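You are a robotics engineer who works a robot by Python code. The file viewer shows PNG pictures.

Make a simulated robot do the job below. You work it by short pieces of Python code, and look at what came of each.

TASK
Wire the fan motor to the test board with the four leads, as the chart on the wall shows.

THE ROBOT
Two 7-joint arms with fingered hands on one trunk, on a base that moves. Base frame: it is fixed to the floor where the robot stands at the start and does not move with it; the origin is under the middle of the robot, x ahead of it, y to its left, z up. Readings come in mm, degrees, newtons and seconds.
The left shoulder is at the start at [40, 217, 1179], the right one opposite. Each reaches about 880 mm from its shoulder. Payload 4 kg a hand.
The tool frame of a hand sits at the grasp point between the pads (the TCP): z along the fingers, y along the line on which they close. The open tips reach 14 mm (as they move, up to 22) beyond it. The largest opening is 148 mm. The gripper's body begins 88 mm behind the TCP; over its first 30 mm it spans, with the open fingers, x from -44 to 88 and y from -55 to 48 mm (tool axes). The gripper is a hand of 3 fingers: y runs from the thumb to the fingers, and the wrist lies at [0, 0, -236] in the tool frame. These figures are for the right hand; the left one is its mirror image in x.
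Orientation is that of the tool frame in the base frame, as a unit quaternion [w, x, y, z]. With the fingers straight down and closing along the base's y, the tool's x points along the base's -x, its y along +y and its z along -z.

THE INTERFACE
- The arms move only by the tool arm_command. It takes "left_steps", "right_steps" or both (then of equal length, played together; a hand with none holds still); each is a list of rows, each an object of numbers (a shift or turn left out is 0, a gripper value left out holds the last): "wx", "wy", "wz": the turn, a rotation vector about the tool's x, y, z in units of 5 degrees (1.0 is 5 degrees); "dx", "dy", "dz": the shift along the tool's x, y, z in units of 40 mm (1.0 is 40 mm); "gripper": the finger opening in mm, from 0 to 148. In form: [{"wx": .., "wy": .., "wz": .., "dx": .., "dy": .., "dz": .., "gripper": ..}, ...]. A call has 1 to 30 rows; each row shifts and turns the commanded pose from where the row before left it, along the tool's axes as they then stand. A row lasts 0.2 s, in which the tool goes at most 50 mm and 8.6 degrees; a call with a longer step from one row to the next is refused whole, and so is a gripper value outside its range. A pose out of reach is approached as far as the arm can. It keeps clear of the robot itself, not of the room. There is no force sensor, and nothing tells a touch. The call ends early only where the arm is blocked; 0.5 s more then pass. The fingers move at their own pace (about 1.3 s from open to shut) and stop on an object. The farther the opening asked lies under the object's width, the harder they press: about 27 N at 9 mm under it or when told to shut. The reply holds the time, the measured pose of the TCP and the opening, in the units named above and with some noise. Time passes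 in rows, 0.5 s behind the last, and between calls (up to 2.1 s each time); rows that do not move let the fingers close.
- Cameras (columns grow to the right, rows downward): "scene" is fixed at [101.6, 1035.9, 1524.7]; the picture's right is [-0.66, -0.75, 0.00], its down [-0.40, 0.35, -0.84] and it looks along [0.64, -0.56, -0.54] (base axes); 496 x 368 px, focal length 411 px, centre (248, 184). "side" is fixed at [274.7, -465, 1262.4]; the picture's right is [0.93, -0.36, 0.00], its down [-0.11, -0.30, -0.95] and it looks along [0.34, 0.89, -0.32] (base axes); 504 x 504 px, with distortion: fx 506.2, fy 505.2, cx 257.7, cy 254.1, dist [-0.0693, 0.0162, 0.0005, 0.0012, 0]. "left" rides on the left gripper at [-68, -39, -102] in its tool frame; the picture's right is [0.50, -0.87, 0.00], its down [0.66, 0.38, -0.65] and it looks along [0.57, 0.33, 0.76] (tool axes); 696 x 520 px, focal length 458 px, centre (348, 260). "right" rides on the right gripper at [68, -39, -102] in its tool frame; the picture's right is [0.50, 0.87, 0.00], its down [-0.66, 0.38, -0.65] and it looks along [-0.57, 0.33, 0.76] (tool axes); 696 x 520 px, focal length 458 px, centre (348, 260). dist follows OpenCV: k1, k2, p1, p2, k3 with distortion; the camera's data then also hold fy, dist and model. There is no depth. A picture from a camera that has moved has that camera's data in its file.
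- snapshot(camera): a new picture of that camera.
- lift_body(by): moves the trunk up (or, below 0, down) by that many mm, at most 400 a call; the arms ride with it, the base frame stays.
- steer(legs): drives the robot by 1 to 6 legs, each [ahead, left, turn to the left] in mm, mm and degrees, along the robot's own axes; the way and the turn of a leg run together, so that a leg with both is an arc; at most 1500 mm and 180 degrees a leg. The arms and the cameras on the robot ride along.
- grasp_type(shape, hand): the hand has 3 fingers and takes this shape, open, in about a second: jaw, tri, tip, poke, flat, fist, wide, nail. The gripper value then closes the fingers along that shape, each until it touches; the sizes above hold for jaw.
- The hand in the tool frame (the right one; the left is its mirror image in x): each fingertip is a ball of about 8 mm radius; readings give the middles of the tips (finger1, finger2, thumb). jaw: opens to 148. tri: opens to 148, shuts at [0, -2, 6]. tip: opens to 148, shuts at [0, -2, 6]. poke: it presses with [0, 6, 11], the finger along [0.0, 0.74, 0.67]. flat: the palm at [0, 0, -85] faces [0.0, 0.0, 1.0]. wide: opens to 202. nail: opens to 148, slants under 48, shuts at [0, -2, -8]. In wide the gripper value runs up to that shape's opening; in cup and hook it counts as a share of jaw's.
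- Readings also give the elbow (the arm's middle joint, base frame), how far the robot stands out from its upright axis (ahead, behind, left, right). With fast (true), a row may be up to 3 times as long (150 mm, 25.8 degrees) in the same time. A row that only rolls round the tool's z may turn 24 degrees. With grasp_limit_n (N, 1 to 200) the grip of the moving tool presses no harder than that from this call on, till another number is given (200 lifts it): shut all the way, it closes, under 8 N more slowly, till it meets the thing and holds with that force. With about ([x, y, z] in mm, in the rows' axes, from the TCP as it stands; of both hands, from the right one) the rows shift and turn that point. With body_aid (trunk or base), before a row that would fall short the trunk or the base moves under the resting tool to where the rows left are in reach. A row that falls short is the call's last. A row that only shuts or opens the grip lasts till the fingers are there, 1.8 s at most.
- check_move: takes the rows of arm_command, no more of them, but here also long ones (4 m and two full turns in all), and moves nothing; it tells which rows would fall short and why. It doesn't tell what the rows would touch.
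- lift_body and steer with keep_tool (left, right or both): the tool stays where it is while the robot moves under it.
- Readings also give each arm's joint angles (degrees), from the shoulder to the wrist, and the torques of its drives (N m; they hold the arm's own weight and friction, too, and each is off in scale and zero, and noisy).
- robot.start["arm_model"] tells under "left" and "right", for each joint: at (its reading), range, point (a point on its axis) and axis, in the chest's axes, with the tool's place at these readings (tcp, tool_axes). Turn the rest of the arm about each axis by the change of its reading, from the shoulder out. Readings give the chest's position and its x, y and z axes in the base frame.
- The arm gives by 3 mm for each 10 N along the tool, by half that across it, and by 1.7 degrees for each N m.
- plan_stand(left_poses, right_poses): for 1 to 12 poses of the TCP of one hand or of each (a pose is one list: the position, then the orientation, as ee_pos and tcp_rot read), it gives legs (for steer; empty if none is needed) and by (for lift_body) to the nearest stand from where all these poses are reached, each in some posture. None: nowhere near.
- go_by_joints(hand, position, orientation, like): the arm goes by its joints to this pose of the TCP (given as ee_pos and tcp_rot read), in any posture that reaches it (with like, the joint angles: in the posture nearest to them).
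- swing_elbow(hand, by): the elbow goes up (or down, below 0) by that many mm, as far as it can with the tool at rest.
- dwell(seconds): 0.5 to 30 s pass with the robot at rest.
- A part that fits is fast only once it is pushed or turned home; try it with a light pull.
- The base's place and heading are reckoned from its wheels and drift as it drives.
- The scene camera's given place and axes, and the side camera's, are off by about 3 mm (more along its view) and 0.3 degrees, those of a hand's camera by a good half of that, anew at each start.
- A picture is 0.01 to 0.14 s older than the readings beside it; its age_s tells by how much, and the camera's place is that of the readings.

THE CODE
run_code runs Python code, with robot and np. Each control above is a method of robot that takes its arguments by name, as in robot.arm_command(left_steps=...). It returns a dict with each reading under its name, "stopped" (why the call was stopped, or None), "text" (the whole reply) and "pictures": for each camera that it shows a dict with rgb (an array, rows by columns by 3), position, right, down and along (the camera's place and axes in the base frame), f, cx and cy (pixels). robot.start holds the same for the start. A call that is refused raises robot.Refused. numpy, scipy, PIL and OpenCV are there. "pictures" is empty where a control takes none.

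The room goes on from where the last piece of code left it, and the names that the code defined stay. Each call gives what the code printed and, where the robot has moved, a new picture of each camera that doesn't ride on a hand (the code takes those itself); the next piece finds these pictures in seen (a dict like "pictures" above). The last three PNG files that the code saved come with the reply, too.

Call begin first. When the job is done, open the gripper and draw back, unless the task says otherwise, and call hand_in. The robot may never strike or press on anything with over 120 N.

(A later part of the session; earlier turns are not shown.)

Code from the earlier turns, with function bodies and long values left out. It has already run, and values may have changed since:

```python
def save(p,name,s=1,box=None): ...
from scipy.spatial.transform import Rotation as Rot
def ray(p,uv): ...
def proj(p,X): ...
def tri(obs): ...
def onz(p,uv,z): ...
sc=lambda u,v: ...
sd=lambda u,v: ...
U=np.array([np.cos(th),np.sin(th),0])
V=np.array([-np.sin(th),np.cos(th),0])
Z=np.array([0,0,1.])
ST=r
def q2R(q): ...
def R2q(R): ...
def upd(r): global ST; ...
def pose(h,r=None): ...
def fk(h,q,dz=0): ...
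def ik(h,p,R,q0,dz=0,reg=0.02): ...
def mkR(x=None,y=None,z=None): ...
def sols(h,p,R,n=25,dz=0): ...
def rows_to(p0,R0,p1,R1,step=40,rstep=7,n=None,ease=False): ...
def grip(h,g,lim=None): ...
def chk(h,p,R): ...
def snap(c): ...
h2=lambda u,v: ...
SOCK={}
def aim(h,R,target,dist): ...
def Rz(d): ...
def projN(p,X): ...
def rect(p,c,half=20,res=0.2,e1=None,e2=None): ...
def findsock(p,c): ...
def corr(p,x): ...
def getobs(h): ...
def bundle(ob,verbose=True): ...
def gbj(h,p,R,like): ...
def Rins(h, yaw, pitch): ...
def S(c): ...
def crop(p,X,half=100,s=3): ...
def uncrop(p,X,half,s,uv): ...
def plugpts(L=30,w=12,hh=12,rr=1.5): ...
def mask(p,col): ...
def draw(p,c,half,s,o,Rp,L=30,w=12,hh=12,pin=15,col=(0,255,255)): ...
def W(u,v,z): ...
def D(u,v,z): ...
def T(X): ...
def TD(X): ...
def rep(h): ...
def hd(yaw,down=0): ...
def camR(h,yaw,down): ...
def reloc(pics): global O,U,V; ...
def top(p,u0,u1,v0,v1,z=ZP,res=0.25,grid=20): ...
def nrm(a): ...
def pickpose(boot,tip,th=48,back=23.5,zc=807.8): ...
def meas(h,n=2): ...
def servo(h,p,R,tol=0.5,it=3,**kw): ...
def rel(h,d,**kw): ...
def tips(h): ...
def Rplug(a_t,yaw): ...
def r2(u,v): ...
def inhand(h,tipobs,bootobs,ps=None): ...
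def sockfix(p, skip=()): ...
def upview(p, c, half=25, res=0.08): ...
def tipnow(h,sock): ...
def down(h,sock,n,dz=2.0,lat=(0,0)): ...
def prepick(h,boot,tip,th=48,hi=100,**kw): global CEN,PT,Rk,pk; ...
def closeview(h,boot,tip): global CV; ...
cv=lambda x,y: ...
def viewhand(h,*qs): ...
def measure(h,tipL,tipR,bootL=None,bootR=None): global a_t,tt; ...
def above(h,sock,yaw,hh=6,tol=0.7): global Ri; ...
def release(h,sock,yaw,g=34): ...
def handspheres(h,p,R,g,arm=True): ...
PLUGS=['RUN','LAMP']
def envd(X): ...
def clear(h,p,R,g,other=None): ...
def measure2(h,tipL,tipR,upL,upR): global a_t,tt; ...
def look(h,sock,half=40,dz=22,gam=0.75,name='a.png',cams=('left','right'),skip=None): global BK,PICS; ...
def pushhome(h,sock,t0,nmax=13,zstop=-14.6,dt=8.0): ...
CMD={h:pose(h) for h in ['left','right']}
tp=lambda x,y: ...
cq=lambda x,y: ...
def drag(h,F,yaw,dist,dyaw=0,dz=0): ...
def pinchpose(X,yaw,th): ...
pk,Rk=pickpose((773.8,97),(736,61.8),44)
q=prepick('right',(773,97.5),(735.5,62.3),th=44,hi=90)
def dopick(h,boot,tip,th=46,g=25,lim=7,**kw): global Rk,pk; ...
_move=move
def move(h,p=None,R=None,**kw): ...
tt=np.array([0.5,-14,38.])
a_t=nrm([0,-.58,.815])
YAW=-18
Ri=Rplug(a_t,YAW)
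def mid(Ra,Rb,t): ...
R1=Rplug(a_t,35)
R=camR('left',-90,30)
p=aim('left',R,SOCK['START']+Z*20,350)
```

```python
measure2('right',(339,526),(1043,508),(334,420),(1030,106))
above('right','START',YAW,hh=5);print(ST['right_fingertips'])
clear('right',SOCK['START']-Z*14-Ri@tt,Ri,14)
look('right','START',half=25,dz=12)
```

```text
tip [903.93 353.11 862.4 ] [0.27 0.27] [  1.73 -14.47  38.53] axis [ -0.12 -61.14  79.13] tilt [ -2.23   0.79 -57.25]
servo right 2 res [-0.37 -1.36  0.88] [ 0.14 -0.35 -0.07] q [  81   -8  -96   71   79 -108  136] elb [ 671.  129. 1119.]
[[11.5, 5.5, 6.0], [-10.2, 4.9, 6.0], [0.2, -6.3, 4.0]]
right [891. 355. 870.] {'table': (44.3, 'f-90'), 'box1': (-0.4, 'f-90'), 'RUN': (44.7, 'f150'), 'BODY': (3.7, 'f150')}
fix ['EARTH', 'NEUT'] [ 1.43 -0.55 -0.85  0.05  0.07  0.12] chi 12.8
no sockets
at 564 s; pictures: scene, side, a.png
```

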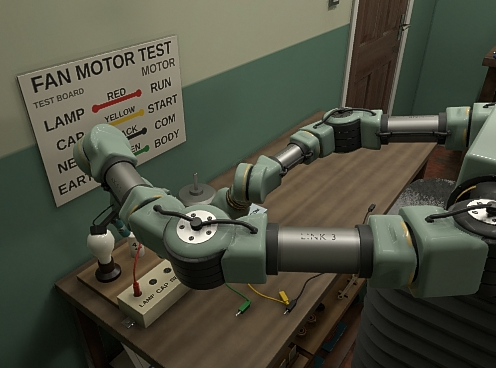

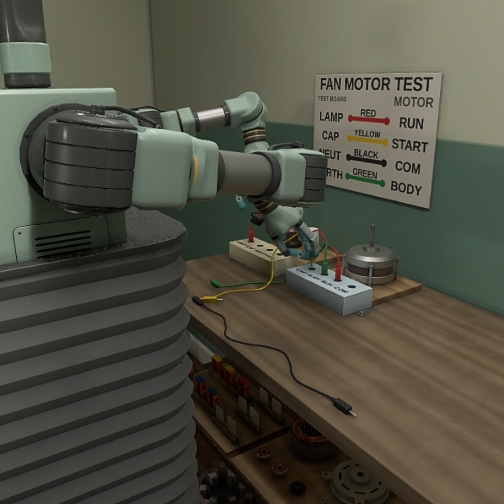

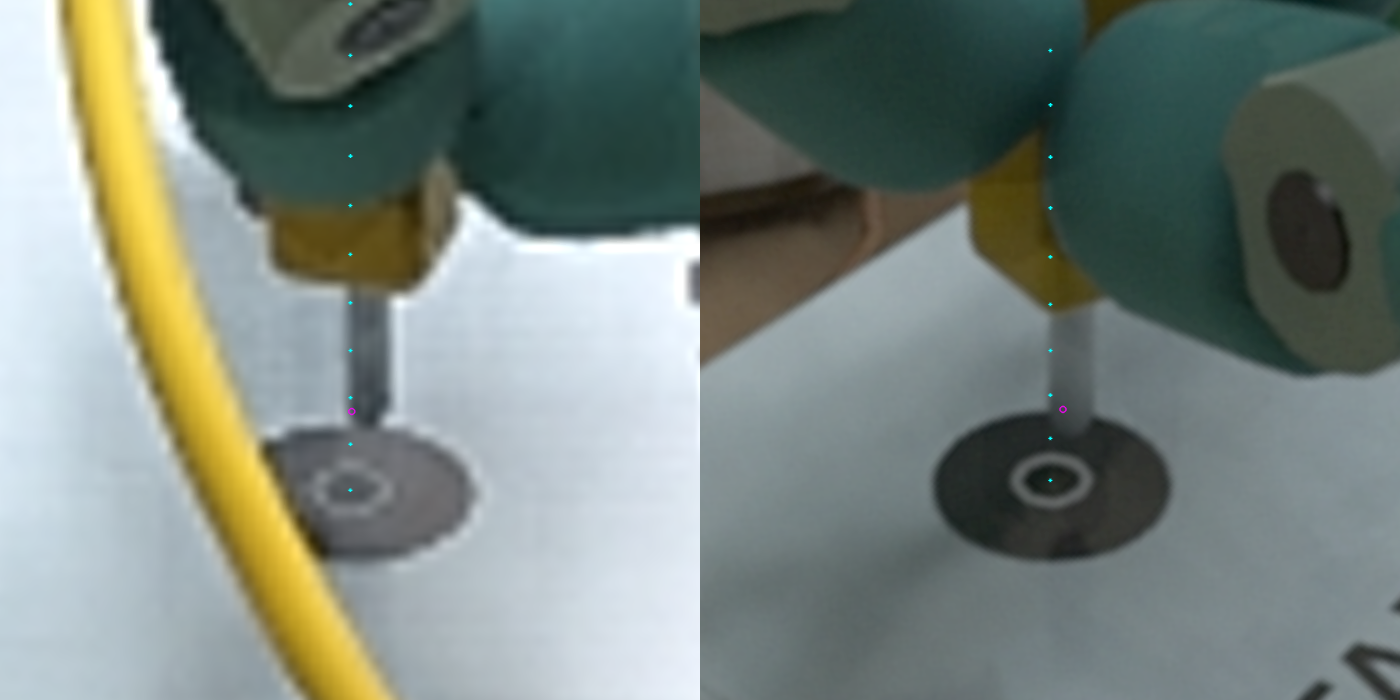

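```python
rel('right',D(1.3,0.6,-2.3),quiet=True);upd(robot.dwell(seconds=0.5));print(tipnow('right','START'))
look('right','START',half=25,dz=12)
```

```text
[0.53 0.06 3.15]
fix ['EARTH', 'NEUT'] [ 1.41 -0.57 -0.81  0.06  0.07  0.12] chi 12.3
no sockets
at 565 s; pictures: scene, side, a.png
```

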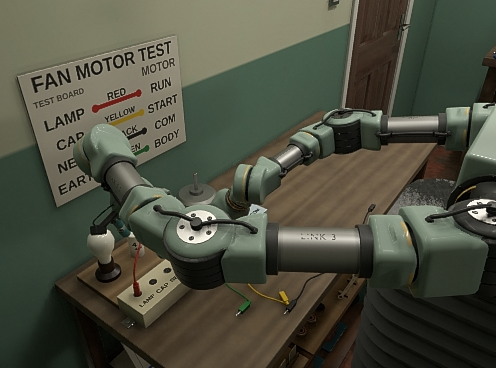

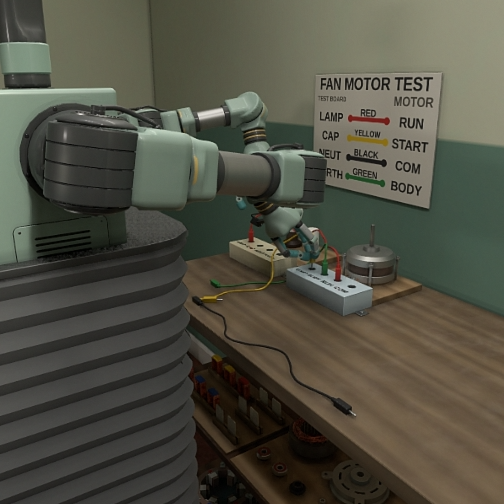

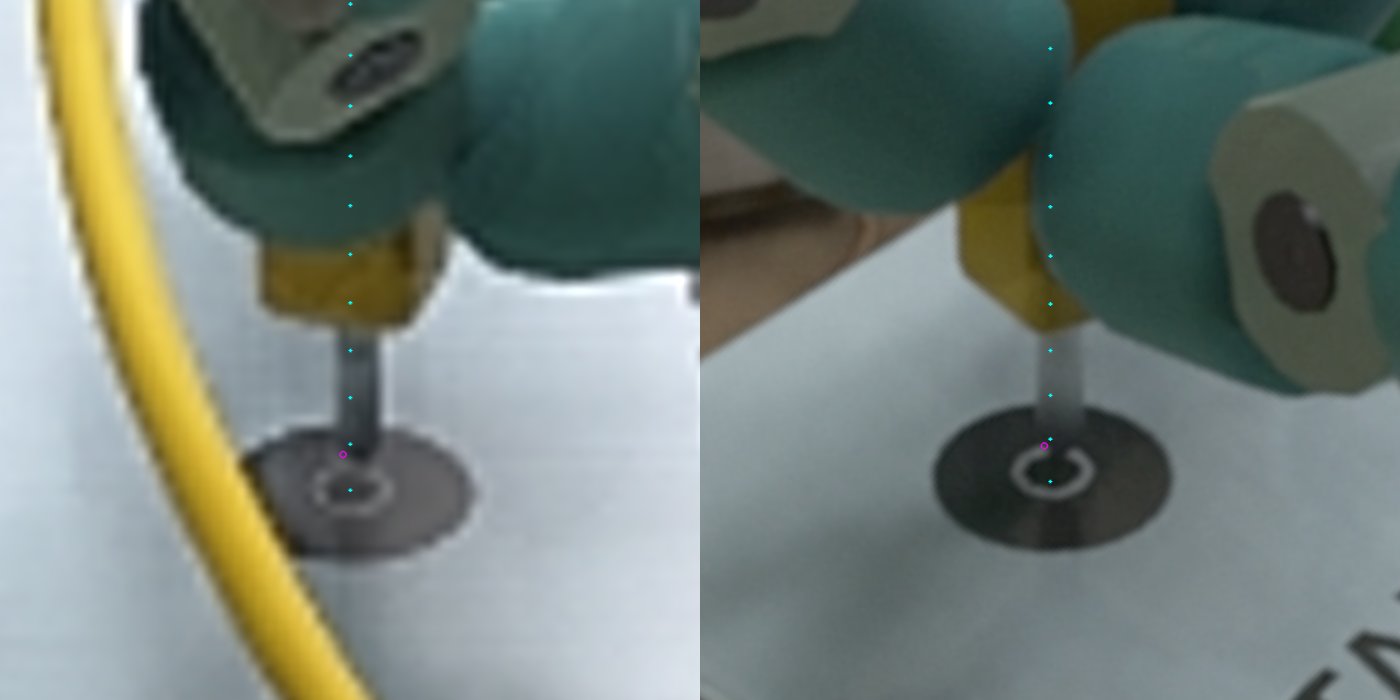

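```python
down('right','START',4,2.0,(0.6,0))
look('right','START',half=25,dz=12)
```

```text
[ 1.29 -0.63  1.85] cmd [-0.51 -1.02  0.72] [15.67, -3.6, 5.41, 0.94, -0.76, -0.25, -0.13] [[11.5, 5.5, 6.0], [-10.2, 4.9, 6.0], [0.2, -6.3, 4.0]]
[ 0.47 -0.64 -1.35] cmd [-0.36 -1.02 -1.28] [15.81, -3.54, 5.48, 0.76, -0.72, -0.22, -0.13] [[11.5, 5.5, 6.0], [-10.2, 4.9, 6.0], [0.2, -6.3, 4.0]]
[ 0.81 -0.78 -2.47] cmd [-0.21 -1.02 -3.28] [15.16, -3.37, 5.14, 0.82, -0.55, -0.1, -0.12] [[11.5, 5.5, 6.0], [-10.2, 4.9, 6.0], [0.2, -6.3, 4.0]]
[-0.73  0.59 -3.67] cmd [-0.06 -1.02 -5.28] [14.29, -3.6, 5.16, 0.64, -0.39, 0.04, -0.08] [[11.5, 5.5, 6.0], [-10.2, 4.9, 6.0], [0.2, -6.3, 4.0]]
fix ['EARTH', 'NEUT'] [ 0.9  -0.34 -1.12  0.01  0.05  0.07] chi 9.3
no sockets
at 567 s; pictures: scene, side, a.png
```

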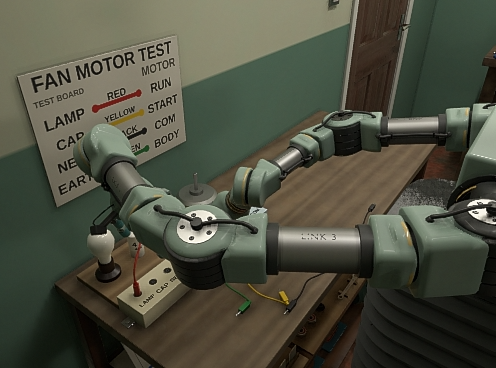

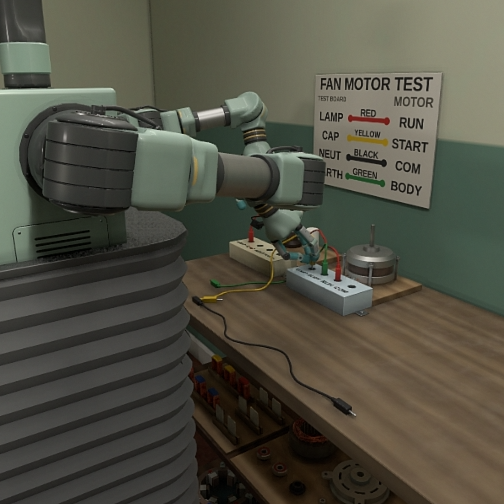

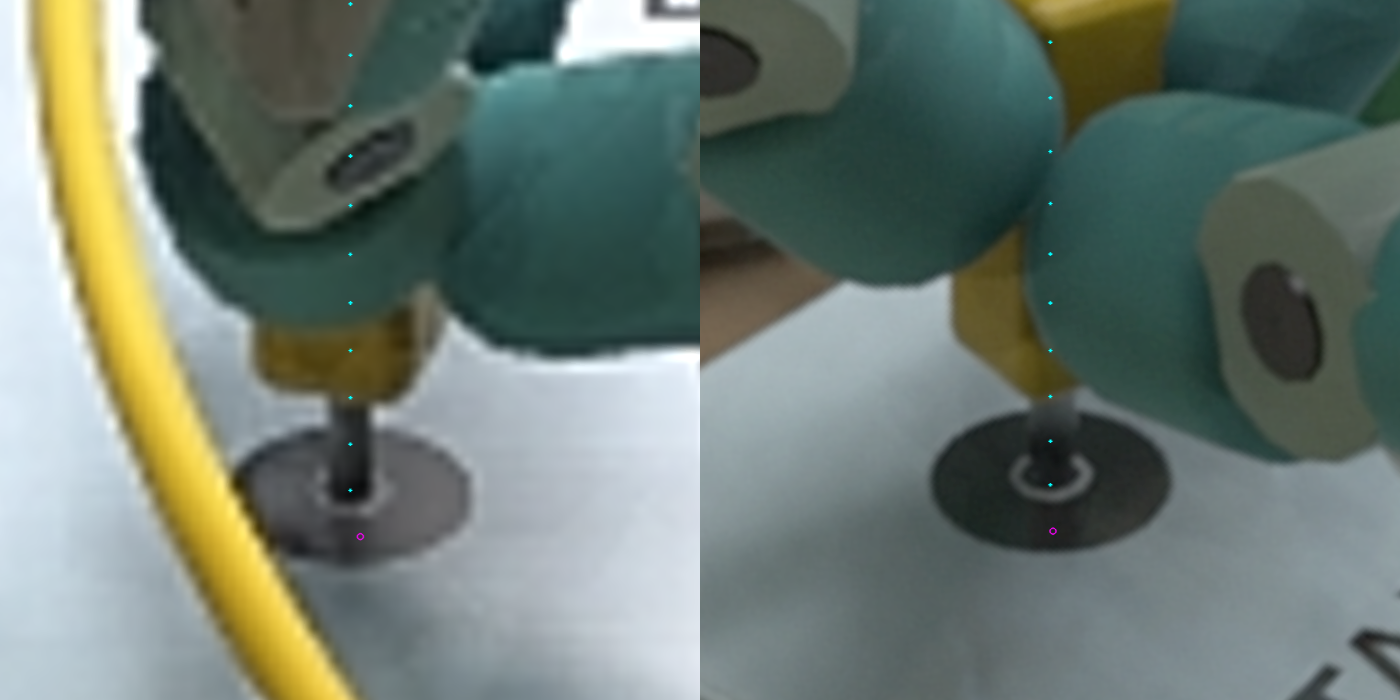

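```python
down('right','START',1,2.0)
grip('right',0,20)
pushhome('right','START',15.9)
look('right','START',half=28,dz=16)
```

```text
[ 1.81 -1.82 -4.73] cmd [-0.06 -1.02 -7.28] [13.48, -2.51, 4.61, 1.31, -0.09, 0.06, -0.05] [[11.5, 5.5, 6.0], [-10.6, 6.6, 5.7], [0.2, -6.3, 4.0]]
right open 7.0 [[11.3, 5.1, 5.8], [-11.7, 4.7, 5.5], [0.3, -2.8, 3.4]]
[ 1.13 -0.22 -7.27] cmd [-0.06 -1.02 -9.28] [14.26, -2.85, 4.97, 0.61, -0.35, -0.14, -0.12] [[11.3, 5.1, 5.8], [-11.7, 4.7, 5.5], [0.3, -2.8, 3.4]]
[ 0.18 -0.31 -8.67] cmd [ -0.06  -1.02 -11.28] [13.13, -2.96, 4.13, 0.53, -0.05, 0.11, -0.03] [[11.3, 5.1, 5.8], [-11.7, 4.7, 5.5], [0.3, -2.8, 3.4]]
[ -0.71  -0.32 -11.03] cmd [ -0.06  -1.02 -13.28] [11.74, -2.82, 3.87, 0.35, 0.24, 0.38, -0.1] [[11.3, 5.1, 5.8], [-11.7, 4.7, 5.5], [0.3, -2.8, 3.4]]
[  0.96  -0.19 -10.09] cmd [ -0.06  -1.02 -15.28] [11.0, -1.79, 3.09, 0.77, 0.64, 0.35, -0.04] [[11.3, 5.1, 5.8], [-10.5, 5.1, 5.0], [0.3, -2.8, 3.4]]
[ -0.02   0.6  -11.87] cmd [ -0.06  -1.02 -17.28] [9.83, -2.41, 2.67, 0.41, 0.75, 0.73, -0.08] [[11.3, 5.1, 5.8], [-10.9, 5.3, 4.7], [0.3, -2.8, 3.4]]
[  0.69   0.89 -15.19] cmd [ -0.06  -1.02 -19.28] [11.51, -2.19, 3.39, 0.56, 0.35, 0.38, -0.05] [[11.3, 5.1, 5.8], [-9.8, 5.1, 5.5], [0.3, -2.8, 3.4]]
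fix ['EARTH', 'NEUT'] [ 0.85 -0.35 -0.98  0.02  0.06  0.06] chi 7.4
no sockets
at 573 s; pictures: scene, side, a.png
```

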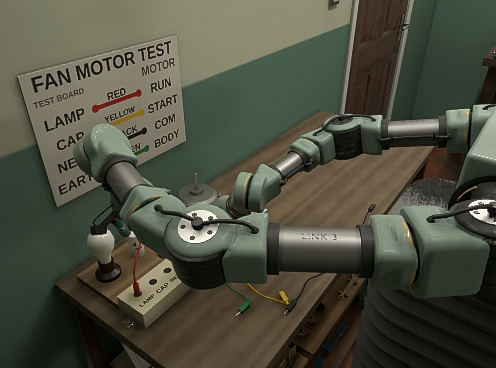

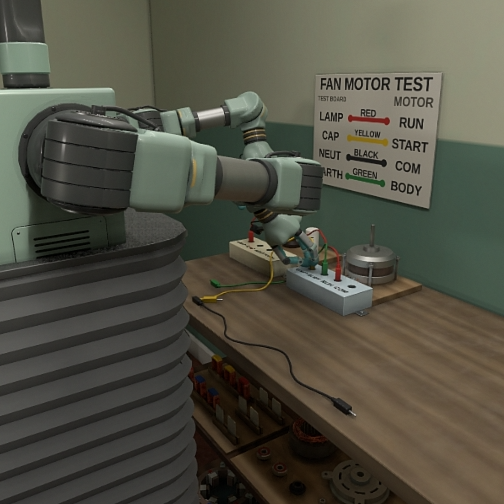

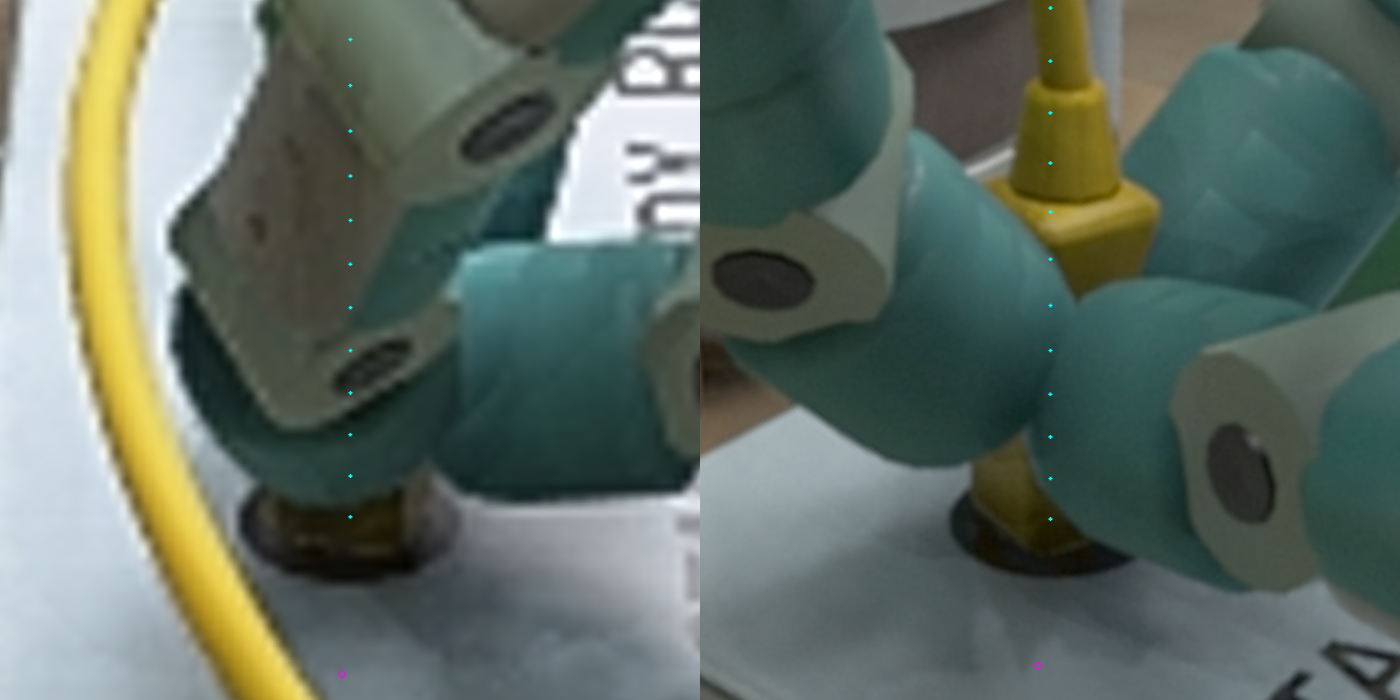

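```python
down('right','START',2,2.0)
release('right','START',YAW,g=30);PLUGS.append('START')
grip('right',70,200)
look('right','START',half=28,dz=16,skip=());save(PICS[0]['rgb'][::-1,::-1],'b.png',2)
```

```text
[  0.89   1.01 -15.47] cmd [ -0.06  -1.02 -21.28] [10.74, -2.25, 2.93, 0.33, 0.55, 0.55, -0.13] [[11.3, 5.1, 5.8], [-9.8, 5.1, 5.5], [0.3, -2.8, 3.4]]
[ -0.06  -0.27 -15.95] cmd [ -0.06  -1.02 -23.28] [9.48, -2.21, 2.41, 0.39, 0.88, 0.8, -0.15] [[11.3, 5.1, 5.8], [-10.1, 5.6, 4.9], [0.3, -2.8, 3.4]]
right open 30.5 [[19.6, 11.9, 6.1], [-19.7, 11.3, 5.5], [0.6, -19.1, 4.0]]
right t 579.6 T [847.1 369.3 908.8] err [1.4 0.4 0.4] [ 0.5 -0.  -0.1] open 30.8 q [  82   -9  -96   80   87 -118  148] elb [ 671.  134. 1133.] stop None
right open 69.3 [[37.1, 21.4, 5.7], [-37.7, 22.3, 5.9], [0.4, -43.4, 5.6]]
fix ['EARTH', 'NEUT'] [ 0.79 -0.32 -1.02  0.01  0.06  0.05] chi 7.3
fix ['COM'] [ 0.01 -0.39  0.02  0.06  0.    0.01] chi 0.7
at 580 s; pictures: scene, side, a.png, b.png
```

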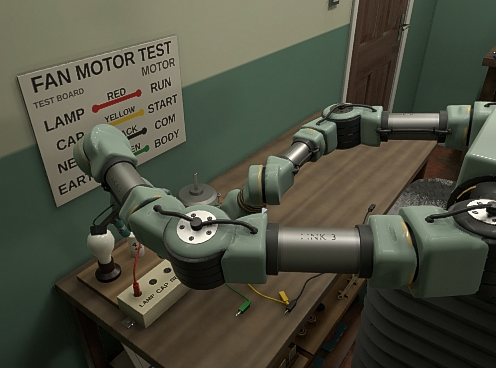

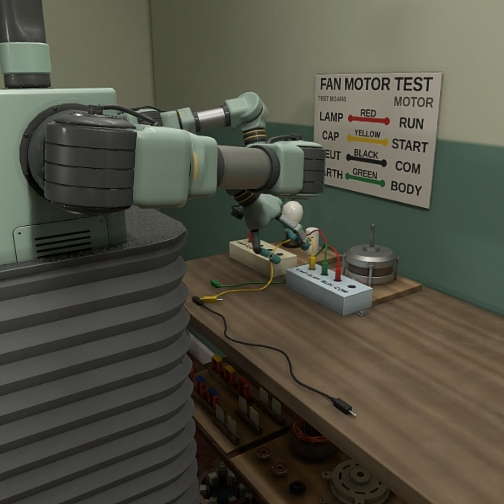

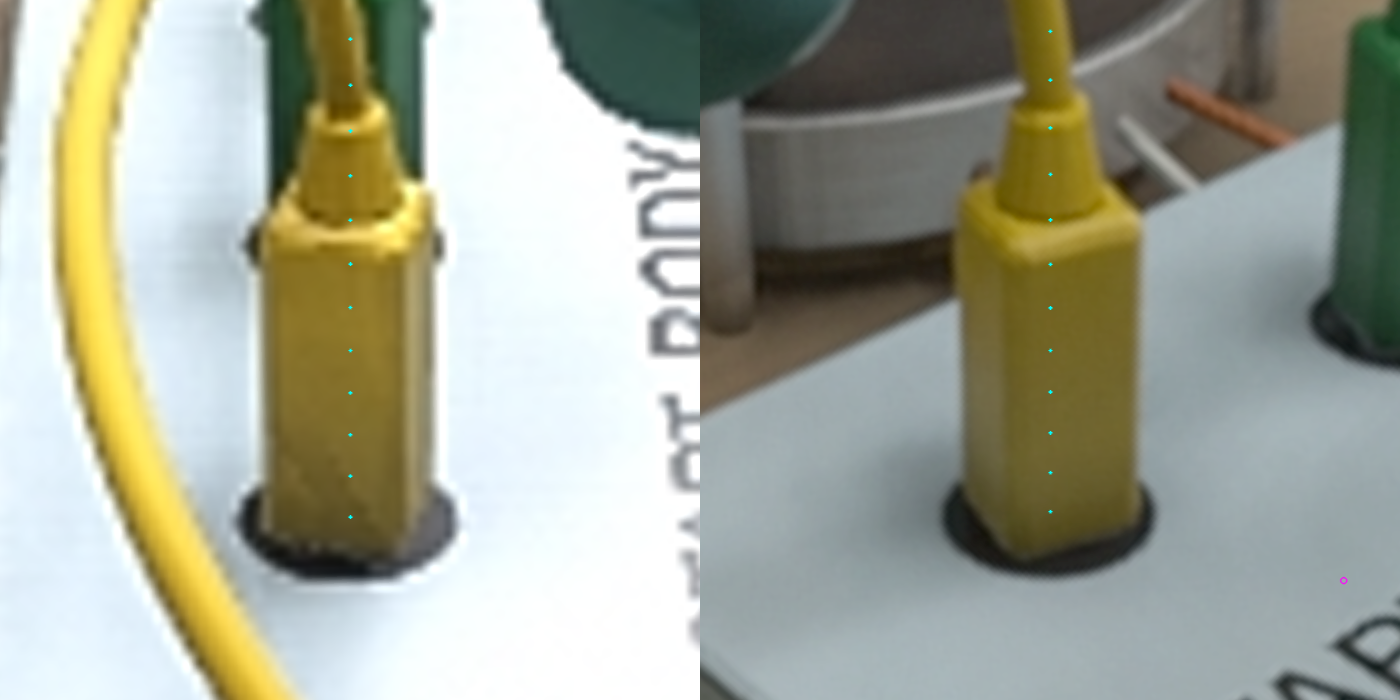

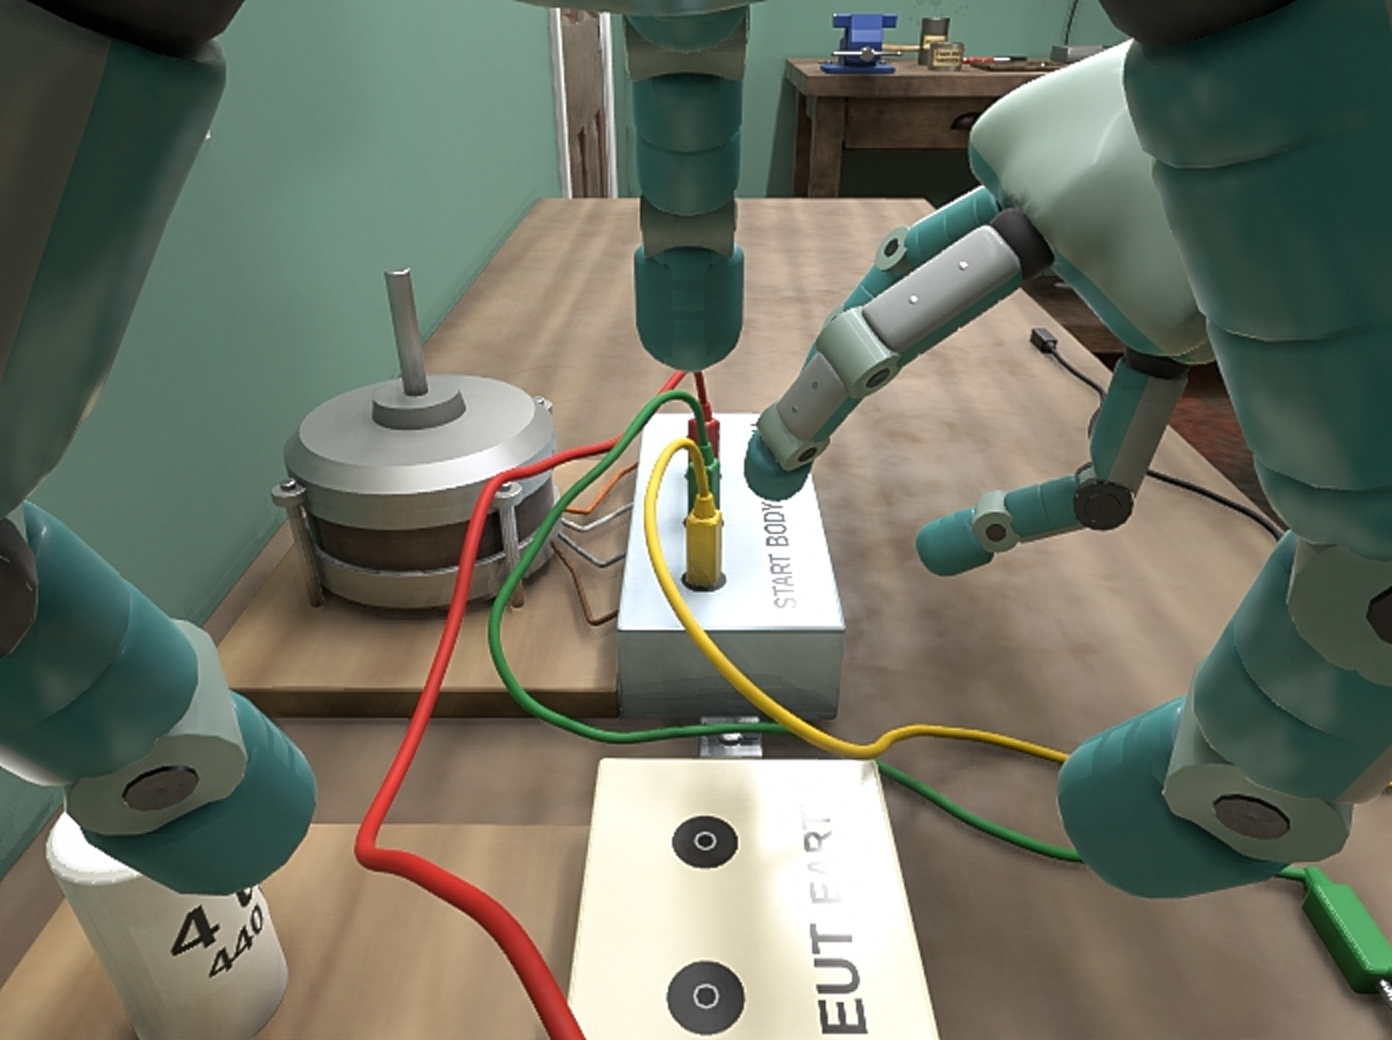

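```python
rel('left',D(-30,20,70));move('left',W(780,600,1060),camR('left',-50,50),g=148)
rel('right',D(-30,-10,80),step=20);move('right',W(740,80,1040),camR('right',0,55),g=148)
R=camR('left',0,72);move('left',aim('left',R,W(730,430,805),380),R);upd(robot.dwell(seconds=0.5));t2=S('left')
save(top(t2,590,950,220,660,res=0.35),'a.png')
```

```text
left t 582.0 T [ 874.2  566.  1044.8] err [ 1.2 -2.5 -2.1] [-0.1  0.1  0.2] open 108.8 q [  92   43  -74   64  144 -122  -83] elb [ 607.  707. 1197.] stop None
left t 584.0 T [ 782.9  599.9 1056.2] err [ 2.9 -0.1 -3.8] [-0.2 -0.1  0.1] open 147.0 q [ 107   53  -94   94  143 -123  -26] elb [ 551.  752. 1247.] stop None
right t 585.5 T [817.3 359.7 986.5] err [ 1.6  0.9 -1.9] [ 0.3  0.1 -0.1] open 69.6 q [  94   -7  -95   90  102 -125  158] elb [ 680.  118. 1199.] stop None
right t 588.7 T [ 739.7   76.8 1039.9] err [-0.3 -3.2 -0.1] [ 0.7  0.1 -0.1] open 145.8 q [  90   39  -74  104  151 -136   59] elb [ 622. -159. 1202.] stop None
left t 591.6 T [ 646.6  429.4 1040.1] err [ 1.1 -0.8 -2. ] [-0.  -0.2  0.1] open 147.0 q [ 116   36 -114  111  160 -102   37] elb [ 605.  670. 1321.] stop None
at 592 s; pictures: scene, side, a.png
```

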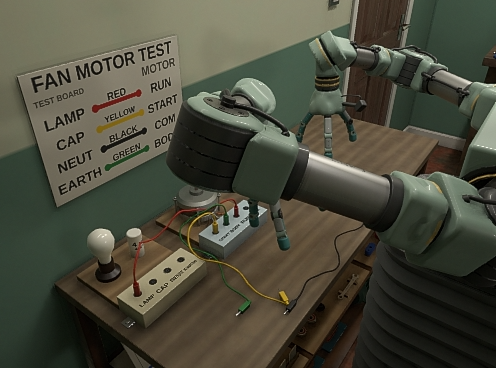

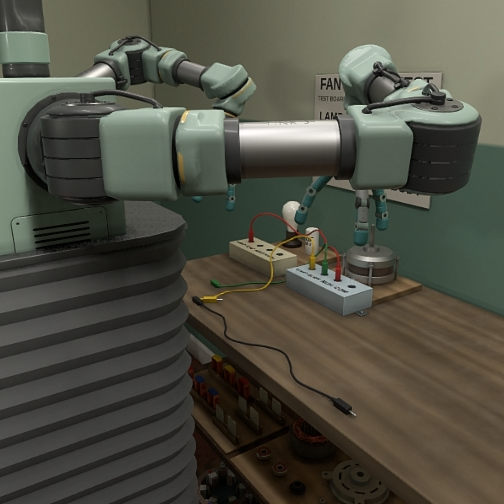

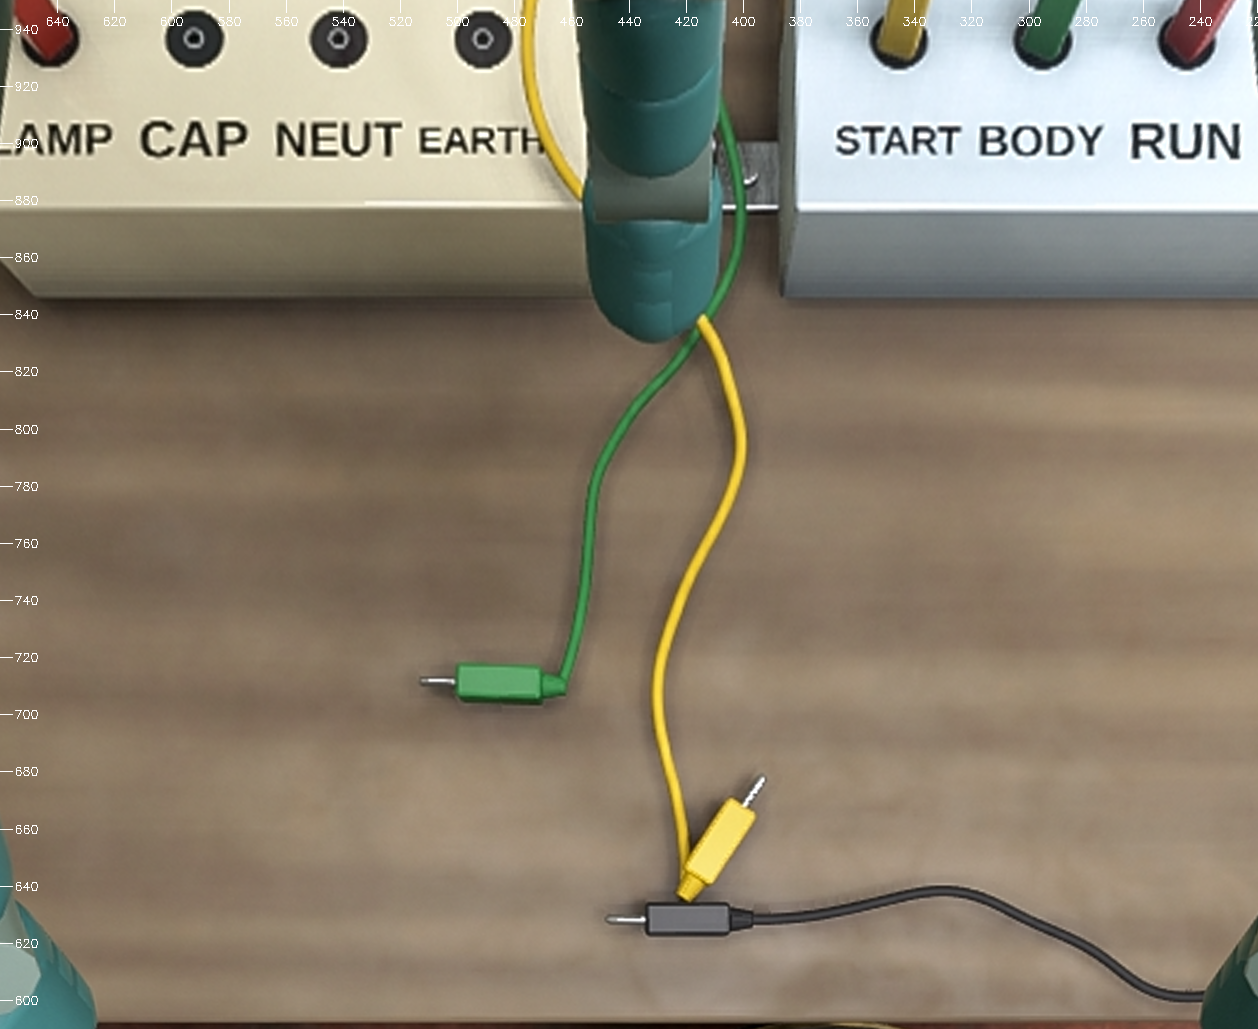

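```python
tpx=lambda x,y:(950-y*.35,660-x*.35)
Bq=W(*tpx(687,893),805);A=W(*tpx(763,777),805)
d=nrm(Bq-A);yw=np.degrees(np.arctan2(d@V,d@U));X=A+d*20;X[2]=808.5;print(yw,T(X))
def iks(h,poses,seeds):
    for s in seeds:
        q=np.array(s,float);out=[]
        for p,R in poses:
            q,e=ik(h,p,R,q);out.append((q.round().astype(int).tolist(),round(float(e),1),T(fk(h,q)[2][3]).round().astype(int).tolist()))
        for o_ in out: print('  ',o_)
        print()
ps=[pinchpose(X,yw,42),pinchpose(W(700,370,815),120,42),pinchpose(W(740,320,810),85,42)]
iks('right',ps,[[80,0,-100,60,100,-100,100],[80,0,-100,60,100,-100,-100],[80,0,-100,60,-100,100,0]])
print('left')
pl=pickpose((740,355),(740,303));R22=Rplug(a_t,22)
iks('left',[pl,(W(780,450,920),Rplug(a_t,70)),(SOCK['CAP']-R22@tt,R22)],[[90,30,-100,80,130,-100,130],[90,30,-100,80,130,-100,-130]])
```

```text
146.76828893202065 [661.32 403.91 808.5 ]
   ([66, -1, -88, 63, 138, -93, 119], 0.0, [654, 81, 1046])
   ([65, 13, -86, 81, 123, -72, 136], 0.0, [649, -10, 1040])
   ([95, 13, -139, 99, 128, 1, 140], 0.0, [682, -16, 1203])

   ([40, -8, -43, 89, 139, -161, -169], 98.5, [568, 119, 934])
   ([33, -9, -25, 92, 124, -161, -169], 54.7, [538, 117, 908])
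   ([23, -18, -3, 103, 98, -161, -169], 36.4, [483, 160, 886])

   ([68, -1, -92, 63, -93, 90, -117], 0.0, [658, 81, 1056])
   ([63, 13, -83, 81, -100, 74, -84], 0.0, [645, -9, 1032])
   ([51, 25, -71, 99, -128, 66, -40], 0.0, [594, -81, 984])

left
   ([61, 45, -88, 97, 121, -46, 133], 0.0, [565, 715, 1062])
   ([115, 4, -144, 96, 122, -82, 169], 39.3, [663, 485, 1324])
   ([107, 33, -144, 102, 63, -58, 132], 0.0, [627, 664, 1265])

   ([23, 2, 3, 103, 126, -161, -169], 37.4, [490, 493, 870])
   ([81, 22, -95, 104, 133, -161, -139], 0.0, [666, 584, 1140])
   ([74, 34, -97, 123, 102, -161, -169], 168.9, [626, 657, 1103])
at 592 s; pictures: none, as the robot has not moved
```

```python
upd(robot.dwell(seconds=0.5));rep('left');rep('right')
move('left',W(720,680,1090),camR('left',-50,50))
h='right';pk,Rk=pinchpose(X,yw,42)
clear(h,pk,Rk,25,('left',*pose('left'),148))
move(h,W(720,250,1000),mid(CMD[h][1],Rk,.5),g=36)
move(h,pk+Z*90,Rk)
move(h,pk+Z*26,Rk,step=15);upd(robot.dwell(seconds=0.5))
q=closeview(h,tpx(687,893),tpx(763,777));save(q,'b.png',1.5)
```

```text
left t 592.6 T [ 646.7  429.6 1039.9] err [ 1.1 -0.6 -2.2] [-0.  -0.2  0.1] open 147.0 q [ 116   36 -114  111  160 -102   37] elb [ 605.  670. 1321.] stop None
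right t 592.6 T [ 739.9   74.7 1039.8] err [-0.1 -5.3 -0.2] [ 0.5  0.3 -0.1] open 145.8 q [  90   39  -74  104  151 -136   59] elb [ 621. -158. 1200.] stop None
left t 595.5 T [ 723.6  679.2 1084.8] err [ 3.6 -0.8 -5.2] [0.2 0.1 0. ] open 147.0 q [ 114   66  -96  100  149 -131  -28] elb [ 482.  805. 1254.] stop None
right [660. 405. 818.] {'table': (-2.0, 'f150')}
right t 597.4 T [718.7 250.  999.4] err [-1.3  0.  -0.6] [-0.1  0.2 -0.4] open 40.4 q [  96   15  -93   82  160 -116   92] elb [ 679.  -14. 1212.] stop None
right t 599.4 T [661.1 406.7 908.5] err [1.4 1.8 0.2] [0.2 0.1 0.1] open 36.8 q [ 81   2 -95  75 150 -87 123] elb [ 680.   60. 1122.] stop None
right t 601.0 T [660.  407.7 845.3] err [0.3 2.7 1. ] [0.2 0.1 0.2] open 36.8 q [ 75   1 -96  70 145 -86 118] elb [ 673.   68. 1081.] stop None
at 601 s; pictures: scene, side, a.png, b.png
```

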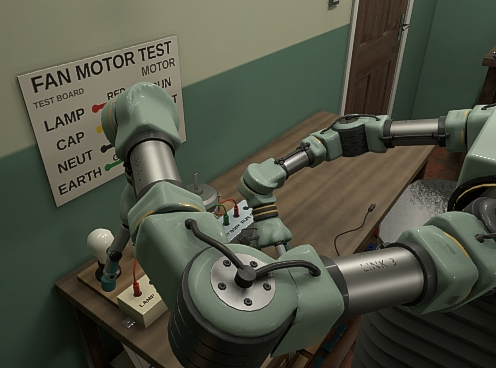

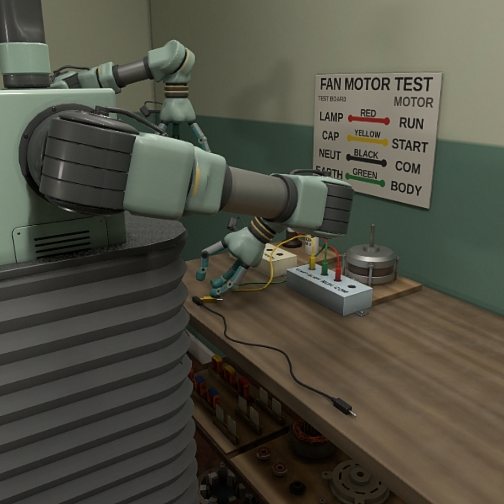

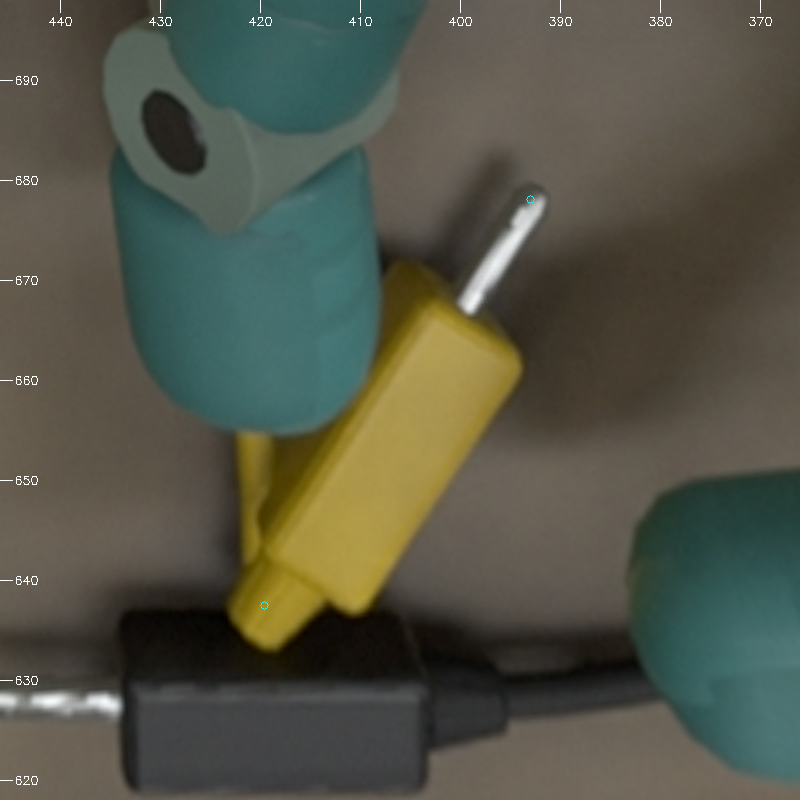

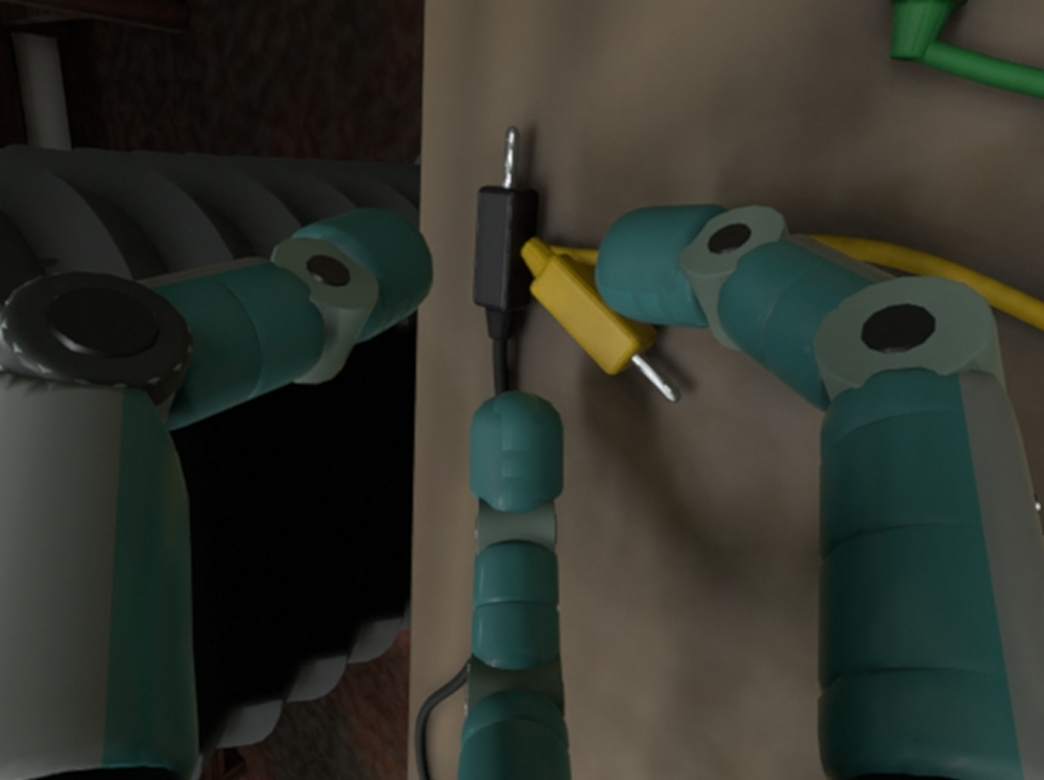

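```python
A=W(*cv(537,191),805);Bq=W(*cv(256,628),805);d=nrm(Bq-A);yw=np.degrees(np.arctan2(d@V,d@U))
X=A+d*20+np.cross(Z,d)*0.8;X[2]=808.5;pk,Rk=pinchpose(X,yw,42);print(yw,T(X))
grip(h,24,200);upd(robot.dwell(seconds=0.5))
pm,Rm=meas(h,1);move(h,CMD[h][0]+(pk+Z*16-pm),Rk@Rm.T@CMD[h][1],step=6,rstep=3,quiet=True)
servo(h,pk+Z*8,Rk,tol=1.0,it=2,step=5)
t0=np.array(ST[h+'_joint torques'])
for i in range(7):
    pm=pose(h)[0];e=pk-pm;e[2]=0
    if t0[0]-ST[h+'_joint torques'][0]>3 or pm[2]<pk[2]-1: break
    rel(h,-Z*2.2+0.5*e,quiet=True);print(TD(pose(h)[0]-pk),tips(h)[:,2],ST[h+'_joint torques'])
grip(h,0,6);upd(robot.dwell(seconds=0.5));print(TD(pose(h)[0]-pk),tips(h)[:,2],ST[h+'_joint torques'])
q0=S(h);p0=pose(h)
rel(h,Z*14-d*8,step=3);print(ST['right_fingertips'])
save(np.hstack([(255*(crop(x,p[0]+p[1]@[0,0,5],115,3)/255.)**.8).astype(np.uint8) for x,p in ((q0,p0),(S(h),pose(h)))]),'a.png')
```

```text
147.2581476403178 [661.64 402.44 808.5 ]
right open 23.9 [[17.4, 9.5, 5.6], [-16.0, 10.5, 6.0], [0.2, -20.4, 6.8]]
servo right 1 res [-1.81 -1.49  0.34] [-0.38 -0.04 -0.23] q [ 73   1 -97  69 144 -85 116] elb [ 668.   70. 1071.]
[-1.54 -1.91  4.59] [812.3  811.51 831.41] [15.69, -3.45, 6.04, 1.44, 0.49, 0.17, -0.18]
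[-1.37 -0.72  4.59] [812.3  811.51 831.41] [15.39, -3.73, 5.97, 1.63, 0.37, 0.17, -0.16]
[0.65 0.05 1.39] [809.14 808.29 828.2 ] [14.94, -3.54, 5.66, 1.5, 0.26, 0.12, -0.16]
[ 1.34  0.41 -0.41] [809.27 809.04 826.42] [13.53, -3.88, 4.11, 1.73, -0.12, 0.0, -0.13]
[ 1.92 -1.57  0.09] [809.77 808.78 826.92] [12.82, -3.61, 2.95, 0.97, -0.67, 0.0, -0.16]
right open 10.3 [[12.3, 4.5, 5.2], [-10.7, 3.4, 5.1], [0.7, -10.2, 5.4]]
[ 0.97 -0.33 -3.61] [807.78 808.67 817.46] [14.53, -3.13, 4.44, 1.59, -0.11, -0.06, -0.13]
right t 616.4 T [666.4 399.  828.5] err [ 0.5  0.3 -0.2] [-0.1  0.1 -0.3] open 9.6 q [ 73   1 -96  67 145 -87 116] elb [ 672.   71. 1073.] stop None
[[11.8, 4.9, 5.0], [-10.6, 5.2, 5.0], [0.2, -7.6, 4.3]]
at 616 s; pictures: scene, side, a.png
```

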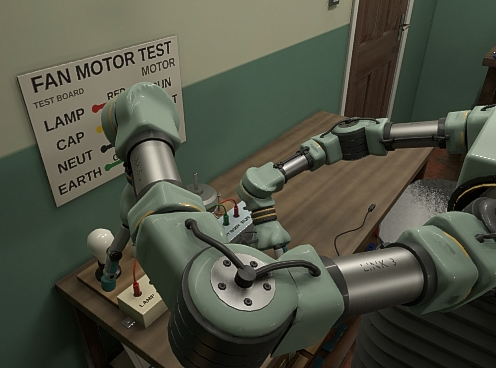

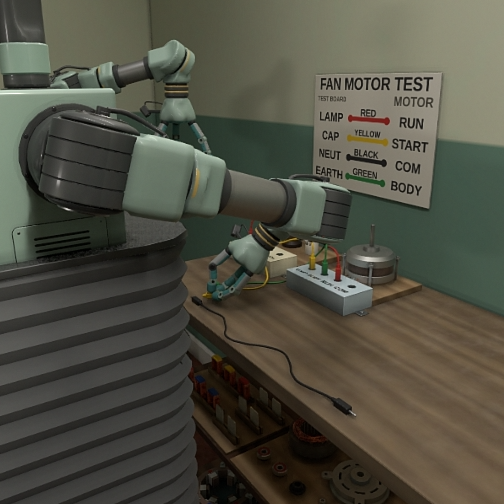

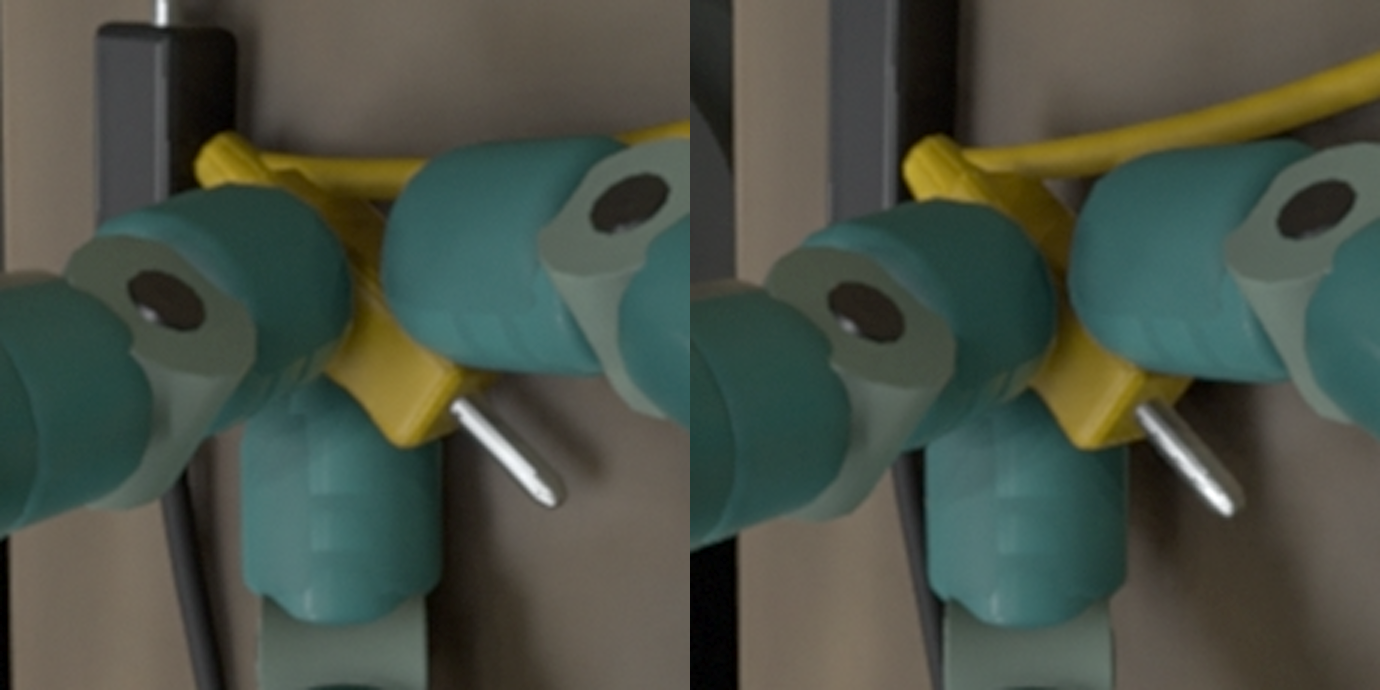

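```python
p1,R1=pinchpose(W(690,355,819),120,42);p2,R2=pinchpose(W(715,295,819),85,42)
move(h,p1,R1,step=8,rstep=3);print(ST['right_fingertips'])
chk(h,p2,R2)
move(h,p2,R2,step=8,rstep=3);print(ST['right_fingertips'],tips(h))
save(S(h),'a.png',1.5)
```

```text
right t 618.8 T [690.3 356.7 830.2] err [1.2 0.1 1.4] [ 0.1  0.3 -0.1] open 9.8 q [ 74  17 -98  88 129 -61 133] elb [ 662.  -33. 1075.] stop None
[[11.8, 4.9, 5.0], [-10.6, 5.2, 5.0], [0.2, -7.6, 4.3]]
every row is in reach
right fingertips at the last pose, as now bent (base frame): [[645.0, 450.0, 822.0], [622.0, 447.0, 822.0], [631.0, 457.0, 832.0]]
right t 622.4 T [715.9 297.6 829.5] err [0.7 0.7 0.7] [-0.2  0.1 -0. ] open 10.3 q [ 102   14 -145  110  128    8  137] elb [ 673.  -29. 1230.] stop None
[[11.8, 4.9, 5.0], [-10.6, 5.2, 5.0], [0.2, -7.6, 4.3]] [[727.62 296.26 822.49]
 [705.29 297.99 822.32]
 [716.85 306.08 831.36]]
at 623 s; pictures: scene, side, a.png
```

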